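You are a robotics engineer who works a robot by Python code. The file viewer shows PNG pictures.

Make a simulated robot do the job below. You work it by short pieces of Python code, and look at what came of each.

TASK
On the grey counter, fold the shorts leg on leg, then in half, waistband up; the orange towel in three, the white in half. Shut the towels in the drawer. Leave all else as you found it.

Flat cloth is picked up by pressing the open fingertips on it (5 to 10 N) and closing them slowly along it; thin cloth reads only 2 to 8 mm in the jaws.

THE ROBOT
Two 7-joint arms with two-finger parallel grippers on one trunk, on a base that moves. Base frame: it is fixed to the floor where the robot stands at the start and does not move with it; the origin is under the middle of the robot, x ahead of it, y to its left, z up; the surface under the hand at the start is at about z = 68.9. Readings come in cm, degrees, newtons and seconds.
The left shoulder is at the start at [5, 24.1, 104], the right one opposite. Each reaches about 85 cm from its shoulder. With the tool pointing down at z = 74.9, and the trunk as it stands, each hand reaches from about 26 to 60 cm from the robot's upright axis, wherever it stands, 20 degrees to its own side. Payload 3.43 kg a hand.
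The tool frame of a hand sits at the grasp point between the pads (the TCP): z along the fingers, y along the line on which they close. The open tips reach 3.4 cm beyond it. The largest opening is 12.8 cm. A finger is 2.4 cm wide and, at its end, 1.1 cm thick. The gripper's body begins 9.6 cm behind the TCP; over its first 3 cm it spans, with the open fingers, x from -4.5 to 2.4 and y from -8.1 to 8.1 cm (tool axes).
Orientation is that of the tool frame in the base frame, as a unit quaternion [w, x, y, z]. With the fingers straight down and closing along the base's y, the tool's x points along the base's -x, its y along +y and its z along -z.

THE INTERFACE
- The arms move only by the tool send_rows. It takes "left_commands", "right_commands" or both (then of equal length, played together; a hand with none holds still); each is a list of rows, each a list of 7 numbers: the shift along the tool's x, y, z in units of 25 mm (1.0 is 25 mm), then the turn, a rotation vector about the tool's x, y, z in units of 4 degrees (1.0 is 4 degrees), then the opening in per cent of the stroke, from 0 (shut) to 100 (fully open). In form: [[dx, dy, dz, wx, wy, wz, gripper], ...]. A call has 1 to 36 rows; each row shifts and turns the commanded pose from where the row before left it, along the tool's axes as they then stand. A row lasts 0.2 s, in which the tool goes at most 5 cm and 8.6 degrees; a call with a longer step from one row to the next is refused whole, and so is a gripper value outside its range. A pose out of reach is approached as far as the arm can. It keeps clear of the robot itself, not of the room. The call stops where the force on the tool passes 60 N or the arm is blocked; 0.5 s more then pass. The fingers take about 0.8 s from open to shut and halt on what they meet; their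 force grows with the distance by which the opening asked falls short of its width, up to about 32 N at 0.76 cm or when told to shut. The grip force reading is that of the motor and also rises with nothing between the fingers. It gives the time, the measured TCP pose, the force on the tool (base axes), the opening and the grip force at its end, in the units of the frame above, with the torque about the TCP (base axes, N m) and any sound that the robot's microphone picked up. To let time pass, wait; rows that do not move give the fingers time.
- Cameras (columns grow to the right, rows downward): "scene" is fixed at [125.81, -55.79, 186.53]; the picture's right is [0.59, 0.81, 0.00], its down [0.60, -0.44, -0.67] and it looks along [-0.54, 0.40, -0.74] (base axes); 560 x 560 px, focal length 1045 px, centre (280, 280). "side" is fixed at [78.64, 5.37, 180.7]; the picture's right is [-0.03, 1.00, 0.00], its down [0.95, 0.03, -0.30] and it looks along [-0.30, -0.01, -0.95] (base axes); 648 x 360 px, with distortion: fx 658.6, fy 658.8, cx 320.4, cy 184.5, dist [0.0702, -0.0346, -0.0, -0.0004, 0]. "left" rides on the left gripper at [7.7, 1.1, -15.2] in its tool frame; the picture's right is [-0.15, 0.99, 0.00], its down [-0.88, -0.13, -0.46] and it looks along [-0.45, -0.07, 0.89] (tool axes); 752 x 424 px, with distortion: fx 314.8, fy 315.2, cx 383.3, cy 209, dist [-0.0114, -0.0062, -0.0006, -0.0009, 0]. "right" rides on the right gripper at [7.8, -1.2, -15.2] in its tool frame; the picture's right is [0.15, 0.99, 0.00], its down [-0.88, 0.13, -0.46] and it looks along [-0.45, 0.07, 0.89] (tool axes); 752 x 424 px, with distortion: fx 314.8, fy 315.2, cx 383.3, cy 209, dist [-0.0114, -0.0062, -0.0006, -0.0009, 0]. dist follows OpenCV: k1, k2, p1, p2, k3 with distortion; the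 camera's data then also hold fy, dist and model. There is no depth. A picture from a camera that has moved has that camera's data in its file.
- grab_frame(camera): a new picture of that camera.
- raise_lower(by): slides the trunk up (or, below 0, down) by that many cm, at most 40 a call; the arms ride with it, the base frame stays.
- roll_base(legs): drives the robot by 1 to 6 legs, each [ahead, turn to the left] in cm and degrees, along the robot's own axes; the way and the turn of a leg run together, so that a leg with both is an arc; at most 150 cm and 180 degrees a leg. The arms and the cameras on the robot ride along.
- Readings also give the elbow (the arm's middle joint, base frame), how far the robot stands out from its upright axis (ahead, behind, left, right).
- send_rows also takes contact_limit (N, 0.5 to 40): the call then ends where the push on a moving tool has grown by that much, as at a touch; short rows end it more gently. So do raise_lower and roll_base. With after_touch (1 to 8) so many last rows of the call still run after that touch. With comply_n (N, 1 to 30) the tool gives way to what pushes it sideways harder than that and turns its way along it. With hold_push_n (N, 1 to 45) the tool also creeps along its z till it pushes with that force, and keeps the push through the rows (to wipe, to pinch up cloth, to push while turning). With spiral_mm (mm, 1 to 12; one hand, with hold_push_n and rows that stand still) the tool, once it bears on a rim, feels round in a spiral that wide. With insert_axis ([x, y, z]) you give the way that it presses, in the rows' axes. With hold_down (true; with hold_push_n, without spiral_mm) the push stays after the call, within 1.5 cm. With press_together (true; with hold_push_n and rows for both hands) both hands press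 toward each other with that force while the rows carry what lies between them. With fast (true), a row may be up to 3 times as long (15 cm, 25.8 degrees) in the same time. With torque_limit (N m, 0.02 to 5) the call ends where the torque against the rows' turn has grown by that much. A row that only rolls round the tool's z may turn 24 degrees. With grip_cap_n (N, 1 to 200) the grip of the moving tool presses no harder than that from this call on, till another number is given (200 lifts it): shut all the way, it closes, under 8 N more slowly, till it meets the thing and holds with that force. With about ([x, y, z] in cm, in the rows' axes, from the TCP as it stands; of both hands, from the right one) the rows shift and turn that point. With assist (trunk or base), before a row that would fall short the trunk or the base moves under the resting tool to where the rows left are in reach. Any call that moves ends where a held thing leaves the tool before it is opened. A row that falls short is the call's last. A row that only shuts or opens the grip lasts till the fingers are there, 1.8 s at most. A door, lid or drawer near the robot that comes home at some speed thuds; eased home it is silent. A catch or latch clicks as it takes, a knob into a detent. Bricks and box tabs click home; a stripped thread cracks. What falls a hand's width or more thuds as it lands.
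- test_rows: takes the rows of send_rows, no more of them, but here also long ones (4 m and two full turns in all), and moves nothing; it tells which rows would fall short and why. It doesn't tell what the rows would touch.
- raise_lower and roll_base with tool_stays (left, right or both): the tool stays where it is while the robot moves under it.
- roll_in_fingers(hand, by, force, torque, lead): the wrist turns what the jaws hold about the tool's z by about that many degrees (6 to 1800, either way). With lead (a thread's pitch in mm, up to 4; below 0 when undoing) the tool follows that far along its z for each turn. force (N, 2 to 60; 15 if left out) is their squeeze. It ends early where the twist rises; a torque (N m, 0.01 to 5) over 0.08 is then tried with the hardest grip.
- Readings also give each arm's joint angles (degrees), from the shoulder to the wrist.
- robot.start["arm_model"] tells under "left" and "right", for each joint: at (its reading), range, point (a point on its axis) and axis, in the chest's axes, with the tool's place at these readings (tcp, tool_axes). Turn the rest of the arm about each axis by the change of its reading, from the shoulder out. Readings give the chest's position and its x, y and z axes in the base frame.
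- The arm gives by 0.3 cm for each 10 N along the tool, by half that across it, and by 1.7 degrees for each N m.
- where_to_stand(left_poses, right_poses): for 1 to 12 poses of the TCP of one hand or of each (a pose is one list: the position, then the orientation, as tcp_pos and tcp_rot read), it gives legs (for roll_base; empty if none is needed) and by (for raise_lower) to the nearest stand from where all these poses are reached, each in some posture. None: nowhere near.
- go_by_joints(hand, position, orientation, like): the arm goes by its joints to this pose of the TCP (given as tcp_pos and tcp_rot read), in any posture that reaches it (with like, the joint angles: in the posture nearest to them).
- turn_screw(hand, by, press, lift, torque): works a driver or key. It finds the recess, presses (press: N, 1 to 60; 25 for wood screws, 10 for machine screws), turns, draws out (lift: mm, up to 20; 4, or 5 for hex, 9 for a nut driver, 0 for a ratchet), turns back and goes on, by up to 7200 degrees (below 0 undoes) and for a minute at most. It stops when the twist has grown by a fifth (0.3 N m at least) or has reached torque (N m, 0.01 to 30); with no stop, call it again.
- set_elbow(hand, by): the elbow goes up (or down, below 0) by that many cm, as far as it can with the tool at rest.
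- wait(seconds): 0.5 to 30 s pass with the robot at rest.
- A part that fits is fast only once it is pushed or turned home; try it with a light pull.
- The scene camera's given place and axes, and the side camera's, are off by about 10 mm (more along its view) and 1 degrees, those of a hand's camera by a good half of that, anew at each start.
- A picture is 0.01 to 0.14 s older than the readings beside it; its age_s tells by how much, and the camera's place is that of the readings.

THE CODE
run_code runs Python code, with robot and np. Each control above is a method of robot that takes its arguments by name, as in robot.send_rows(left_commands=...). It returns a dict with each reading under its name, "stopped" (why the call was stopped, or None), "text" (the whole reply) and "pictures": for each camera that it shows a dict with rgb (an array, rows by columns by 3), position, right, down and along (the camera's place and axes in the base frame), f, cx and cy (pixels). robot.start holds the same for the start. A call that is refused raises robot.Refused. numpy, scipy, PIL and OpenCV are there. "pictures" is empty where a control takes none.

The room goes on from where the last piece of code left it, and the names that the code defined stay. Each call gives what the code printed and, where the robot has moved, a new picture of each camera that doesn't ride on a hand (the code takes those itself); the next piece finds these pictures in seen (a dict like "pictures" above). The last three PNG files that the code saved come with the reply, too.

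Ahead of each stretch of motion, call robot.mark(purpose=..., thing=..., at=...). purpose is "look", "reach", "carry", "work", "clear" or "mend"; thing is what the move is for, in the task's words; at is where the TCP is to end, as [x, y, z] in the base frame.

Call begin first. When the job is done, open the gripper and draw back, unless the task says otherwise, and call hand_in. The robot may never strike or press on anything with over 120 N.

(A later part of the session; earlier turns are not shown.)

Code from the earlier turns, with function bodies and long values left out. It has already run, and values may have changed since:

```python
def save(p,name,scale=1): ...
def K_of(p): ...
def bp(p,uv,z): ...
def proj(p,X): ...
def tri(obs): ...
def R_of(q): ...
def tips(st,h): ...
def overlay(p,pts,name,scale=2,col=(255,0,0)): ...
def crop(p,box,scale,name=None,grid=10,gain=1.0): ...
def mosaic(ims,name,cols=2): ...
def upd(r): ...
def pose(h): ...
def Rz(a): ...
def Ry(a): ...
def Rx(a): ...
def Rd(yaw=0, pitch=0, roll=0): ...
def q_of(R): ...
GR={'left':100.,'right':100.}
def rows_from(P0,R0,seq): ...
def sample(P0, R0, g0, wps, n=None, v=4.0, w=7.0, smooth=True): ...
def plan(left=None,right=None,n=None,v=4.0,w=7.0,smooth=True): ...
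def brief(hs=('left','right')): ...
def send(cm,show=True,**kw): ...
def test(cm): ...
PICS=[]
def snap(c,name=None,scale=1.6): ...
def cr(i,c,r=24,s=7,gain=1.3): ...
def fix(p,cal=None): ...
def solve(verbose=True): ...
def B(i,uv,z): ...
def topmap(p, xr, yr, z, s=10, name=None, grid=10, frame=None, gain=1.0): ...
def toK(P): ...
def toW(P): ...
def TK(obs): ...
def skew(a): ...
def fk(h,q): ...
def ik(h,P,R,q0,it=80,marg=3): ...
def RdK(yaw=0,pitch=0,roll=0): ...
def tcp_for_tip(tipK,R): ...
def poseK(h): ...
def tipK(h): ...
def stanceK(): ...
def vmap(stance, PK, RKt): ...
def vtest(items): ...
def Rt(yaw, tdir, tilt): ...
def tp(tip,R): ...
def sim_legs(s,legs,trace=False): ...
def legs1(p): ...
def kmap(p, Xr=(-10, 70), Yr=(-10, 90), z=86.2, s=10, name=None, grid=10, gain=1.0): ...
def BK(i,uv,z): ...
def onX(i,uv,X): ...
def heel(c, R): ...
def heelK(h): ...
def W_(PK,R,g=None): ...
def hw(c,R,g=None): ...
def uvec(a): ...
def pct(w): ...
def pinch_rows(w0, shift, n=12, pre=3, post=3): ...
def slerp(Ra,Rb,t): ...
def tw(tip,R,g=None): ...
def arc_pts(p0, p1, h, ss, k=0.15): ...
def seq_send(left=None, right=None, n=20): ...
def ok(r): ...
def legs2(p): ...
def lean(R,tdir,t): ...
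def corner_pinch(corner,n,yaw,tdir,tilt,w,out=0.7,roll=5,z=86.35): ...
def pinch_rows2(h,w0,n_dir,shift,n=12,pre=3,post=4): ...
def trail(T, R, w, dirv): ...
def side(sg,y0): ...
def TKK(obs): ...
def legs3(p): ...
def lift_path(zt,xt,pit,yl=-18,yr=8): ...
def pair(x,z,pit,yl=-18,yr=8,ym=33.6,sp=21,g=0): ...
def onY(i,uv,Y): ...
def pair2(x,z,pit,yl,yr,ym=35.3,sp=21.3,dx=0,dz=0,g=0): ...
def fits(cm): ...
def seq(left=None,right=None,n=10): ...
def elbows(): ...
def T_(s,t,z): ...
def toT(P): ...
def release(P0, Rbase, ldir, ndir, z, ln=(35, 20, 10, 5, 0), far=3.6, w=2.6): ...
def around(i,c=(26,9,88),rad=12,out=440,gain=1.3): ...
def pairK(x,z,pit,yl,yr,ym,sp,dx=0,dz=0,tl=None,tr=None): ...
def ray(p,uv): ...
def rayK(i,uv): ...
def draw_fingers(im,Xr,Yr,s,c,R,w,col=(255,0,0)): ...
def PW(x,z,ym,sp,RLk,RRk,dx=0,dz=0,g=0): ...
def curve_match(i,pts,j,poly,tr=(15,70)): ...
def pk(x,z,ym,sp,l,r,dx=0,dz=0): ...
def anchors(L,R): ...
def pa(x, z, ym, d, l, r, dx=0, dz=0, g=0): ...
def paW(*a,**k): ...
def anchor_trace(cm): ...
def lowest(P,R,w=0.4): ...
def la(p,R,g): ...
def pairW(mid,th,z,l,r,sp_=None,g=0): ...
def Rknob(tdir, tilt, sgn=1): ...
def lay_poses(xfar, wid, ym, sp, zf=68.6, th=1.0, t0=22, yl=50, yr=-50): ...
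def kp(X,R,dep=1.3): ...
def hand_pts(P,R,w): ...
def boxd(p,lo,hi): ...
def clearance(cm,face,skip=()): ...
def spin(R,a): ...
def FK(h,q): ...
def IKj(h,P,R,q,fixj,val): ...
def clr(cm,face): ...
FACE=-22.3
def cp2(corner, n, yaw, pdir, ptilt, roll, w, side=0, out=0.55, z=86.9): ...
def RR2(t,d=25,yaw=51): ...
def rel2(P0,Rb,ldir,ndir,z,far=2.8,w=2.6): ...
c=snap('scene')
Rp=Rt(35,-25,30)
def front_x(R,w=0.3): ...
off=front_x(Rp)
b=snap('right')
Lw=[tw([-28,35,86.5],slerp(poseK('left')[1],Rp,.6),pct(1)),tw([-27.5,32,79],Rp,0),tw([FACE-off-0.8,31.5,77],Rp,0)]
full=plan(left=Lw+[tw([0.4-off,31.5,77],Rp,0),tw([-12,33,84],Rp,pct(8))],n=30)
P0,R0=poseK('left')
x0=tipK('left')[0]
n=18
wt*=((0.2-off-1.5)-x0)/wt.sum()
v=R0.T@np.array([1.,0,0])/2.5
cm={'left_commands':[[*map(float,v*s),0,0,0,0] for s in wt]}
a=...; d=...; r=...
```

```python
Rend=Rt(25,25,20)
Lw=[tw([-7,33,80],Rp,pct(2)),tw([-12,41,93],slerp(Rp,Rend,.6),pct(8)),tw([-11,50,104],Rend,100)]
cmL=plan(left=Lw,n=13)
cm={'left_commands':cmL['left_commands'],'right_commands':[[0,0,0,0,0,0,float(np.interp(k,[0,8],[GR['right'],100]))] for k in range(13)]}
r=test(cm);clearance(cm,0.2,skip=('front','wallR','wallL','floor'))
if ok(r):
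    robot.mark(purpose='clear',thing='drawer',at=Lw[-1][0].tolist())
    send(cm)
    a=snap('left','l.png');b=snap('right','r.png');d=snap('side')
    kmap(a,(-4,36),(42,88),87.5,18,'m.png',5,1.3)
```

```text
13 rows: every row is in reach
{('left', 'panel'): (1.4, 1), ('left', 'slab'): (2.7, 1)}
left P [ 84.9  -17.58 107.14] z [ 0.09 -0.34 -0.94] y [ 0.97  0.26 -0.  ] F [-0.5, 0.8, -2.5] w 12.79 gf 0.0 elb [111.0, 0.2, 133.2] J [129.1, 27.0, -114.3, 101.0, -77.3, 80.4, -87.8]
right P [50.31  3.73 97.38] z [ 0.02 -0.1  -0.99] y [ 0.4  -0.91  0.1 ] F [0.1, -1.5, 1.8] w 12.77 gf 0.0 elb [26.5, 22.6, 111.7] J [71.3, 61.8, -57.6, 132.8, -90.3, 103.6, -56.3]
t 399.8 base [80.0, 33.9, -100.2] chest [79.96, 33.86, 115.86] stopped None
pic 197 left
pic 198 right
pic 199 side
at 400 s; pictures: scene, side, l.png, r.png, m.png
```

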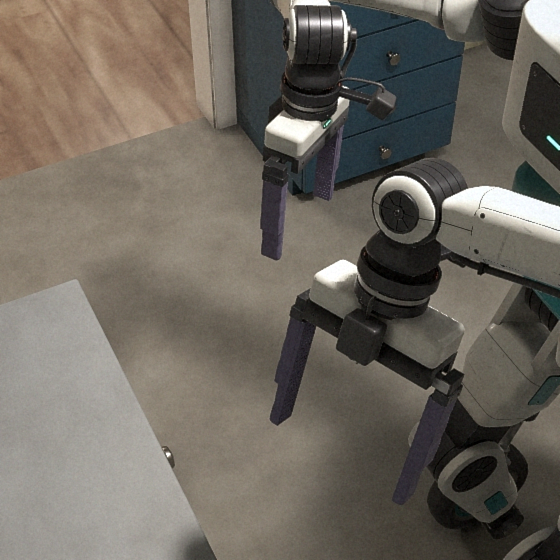

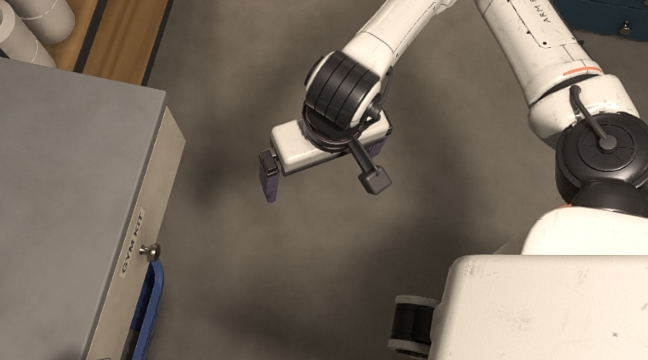

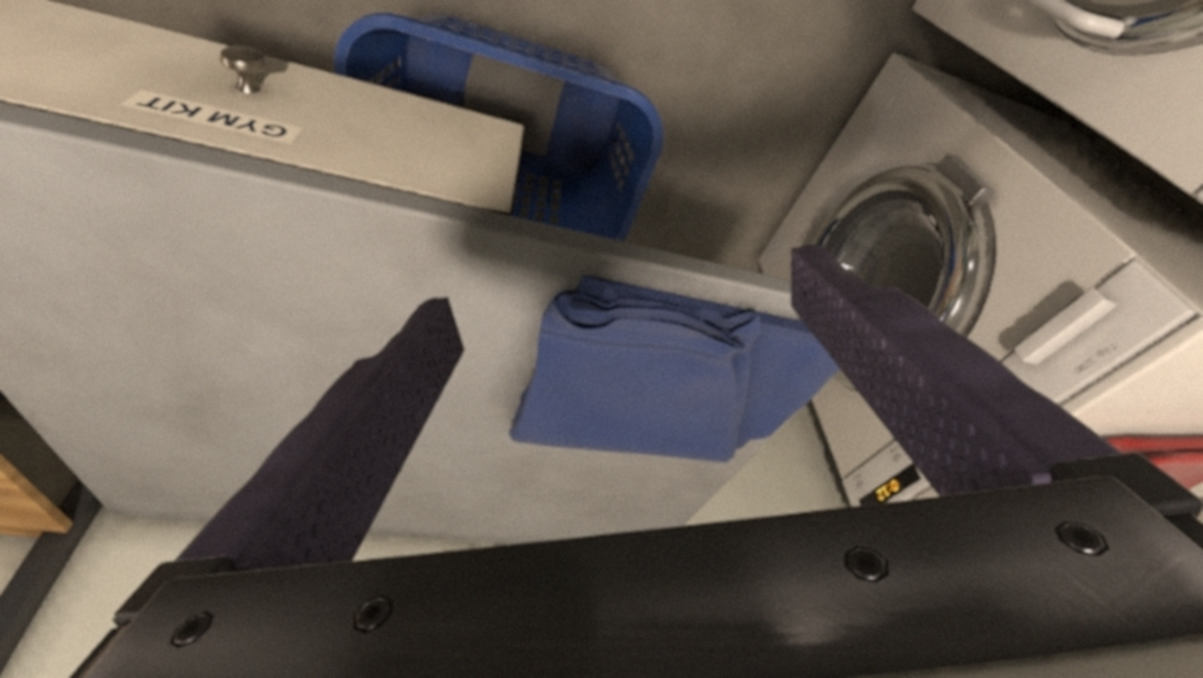

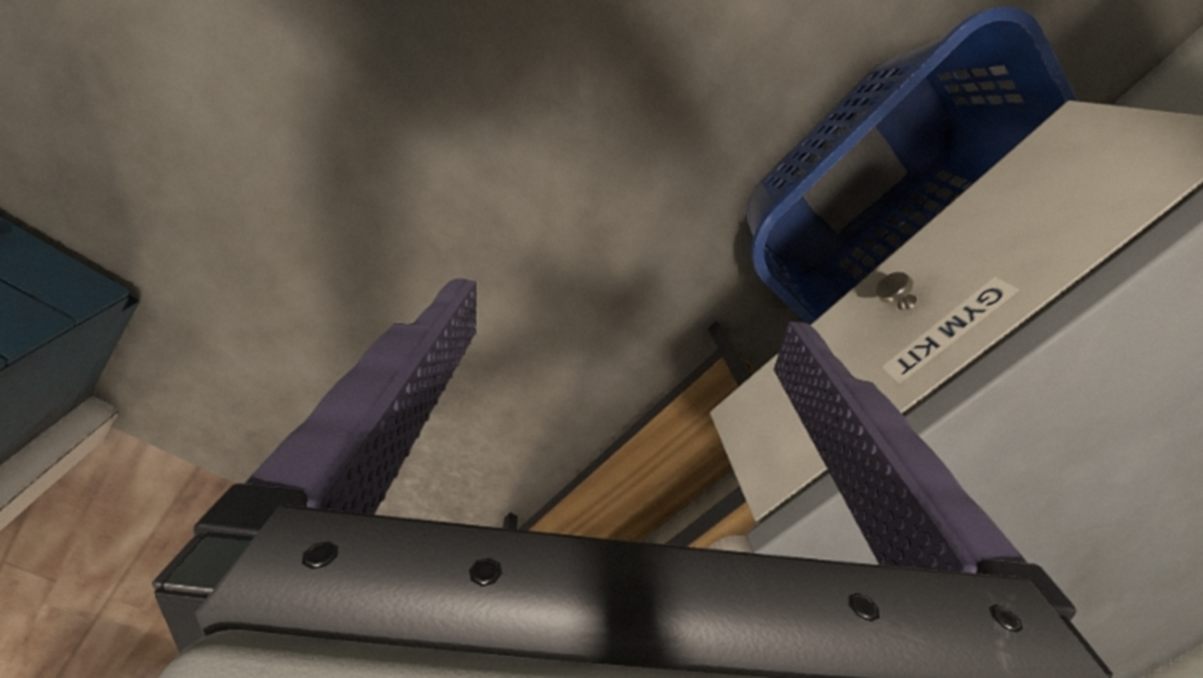

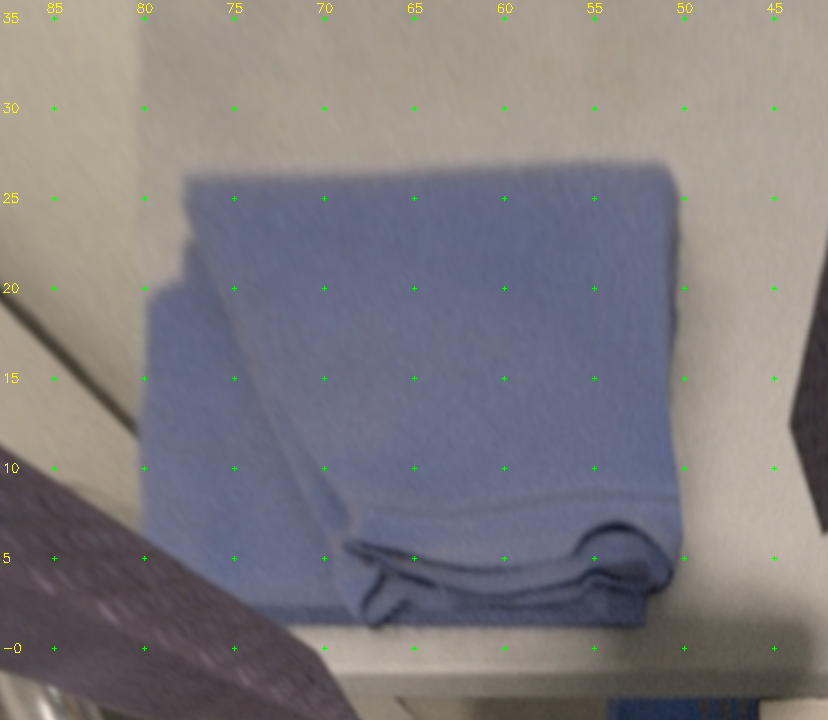

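```python
mosaic([cr(150,(150,252),30,8,1.3),cr(199,(150,252),30,8,1.3),crop(PICS[197],(305,160,535,300),4.2,grid=0,gain=1.4)],'m.png',2)
print(TKK([(197,np.array((243,57))/1.6),(198,np.array((895,288))/1.6),(199,(152,252))]))
```

```text
(array([-1.83, 23.67, 73.65]), np.float64(2.1))
at 400 s; pictures: m.png
```

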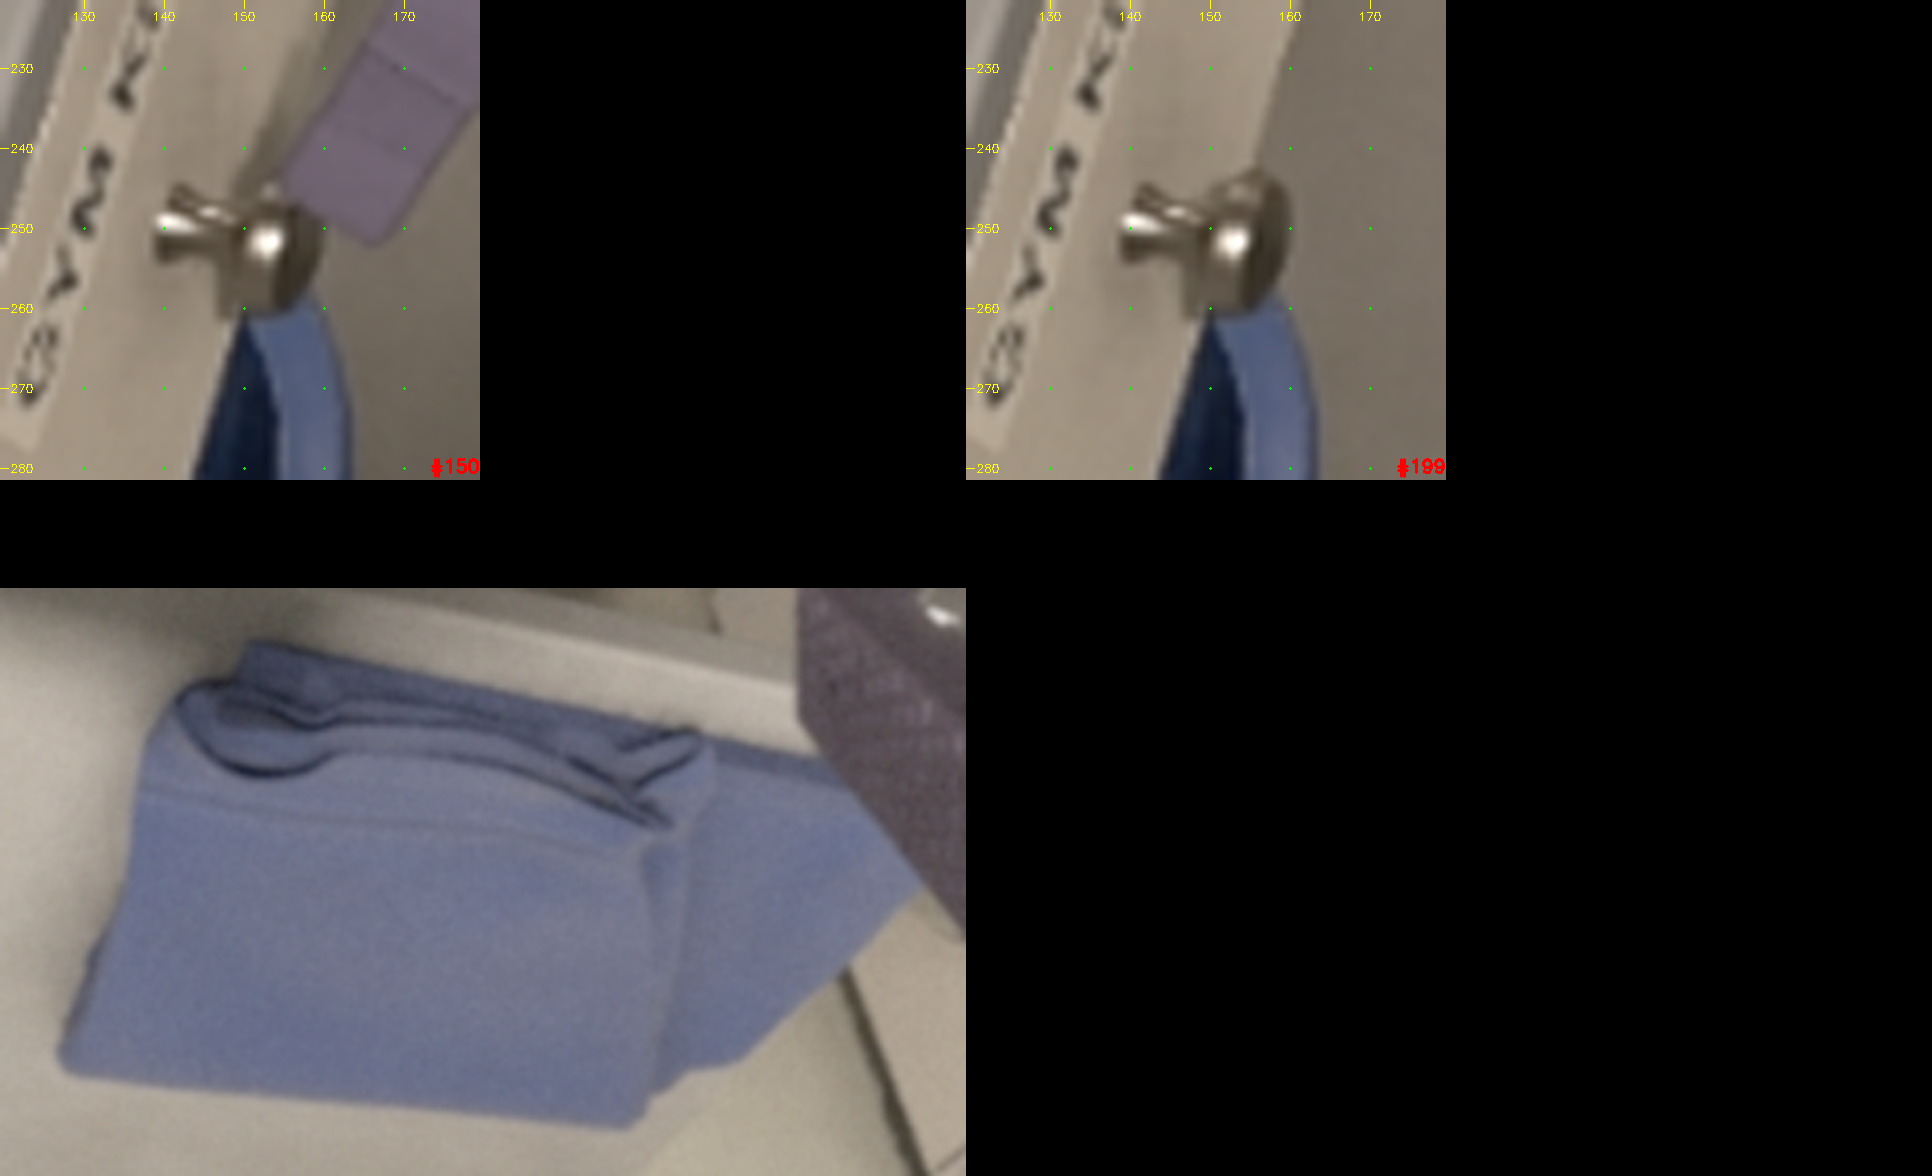

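Request:
hand_in()

```text
Handed in.
```

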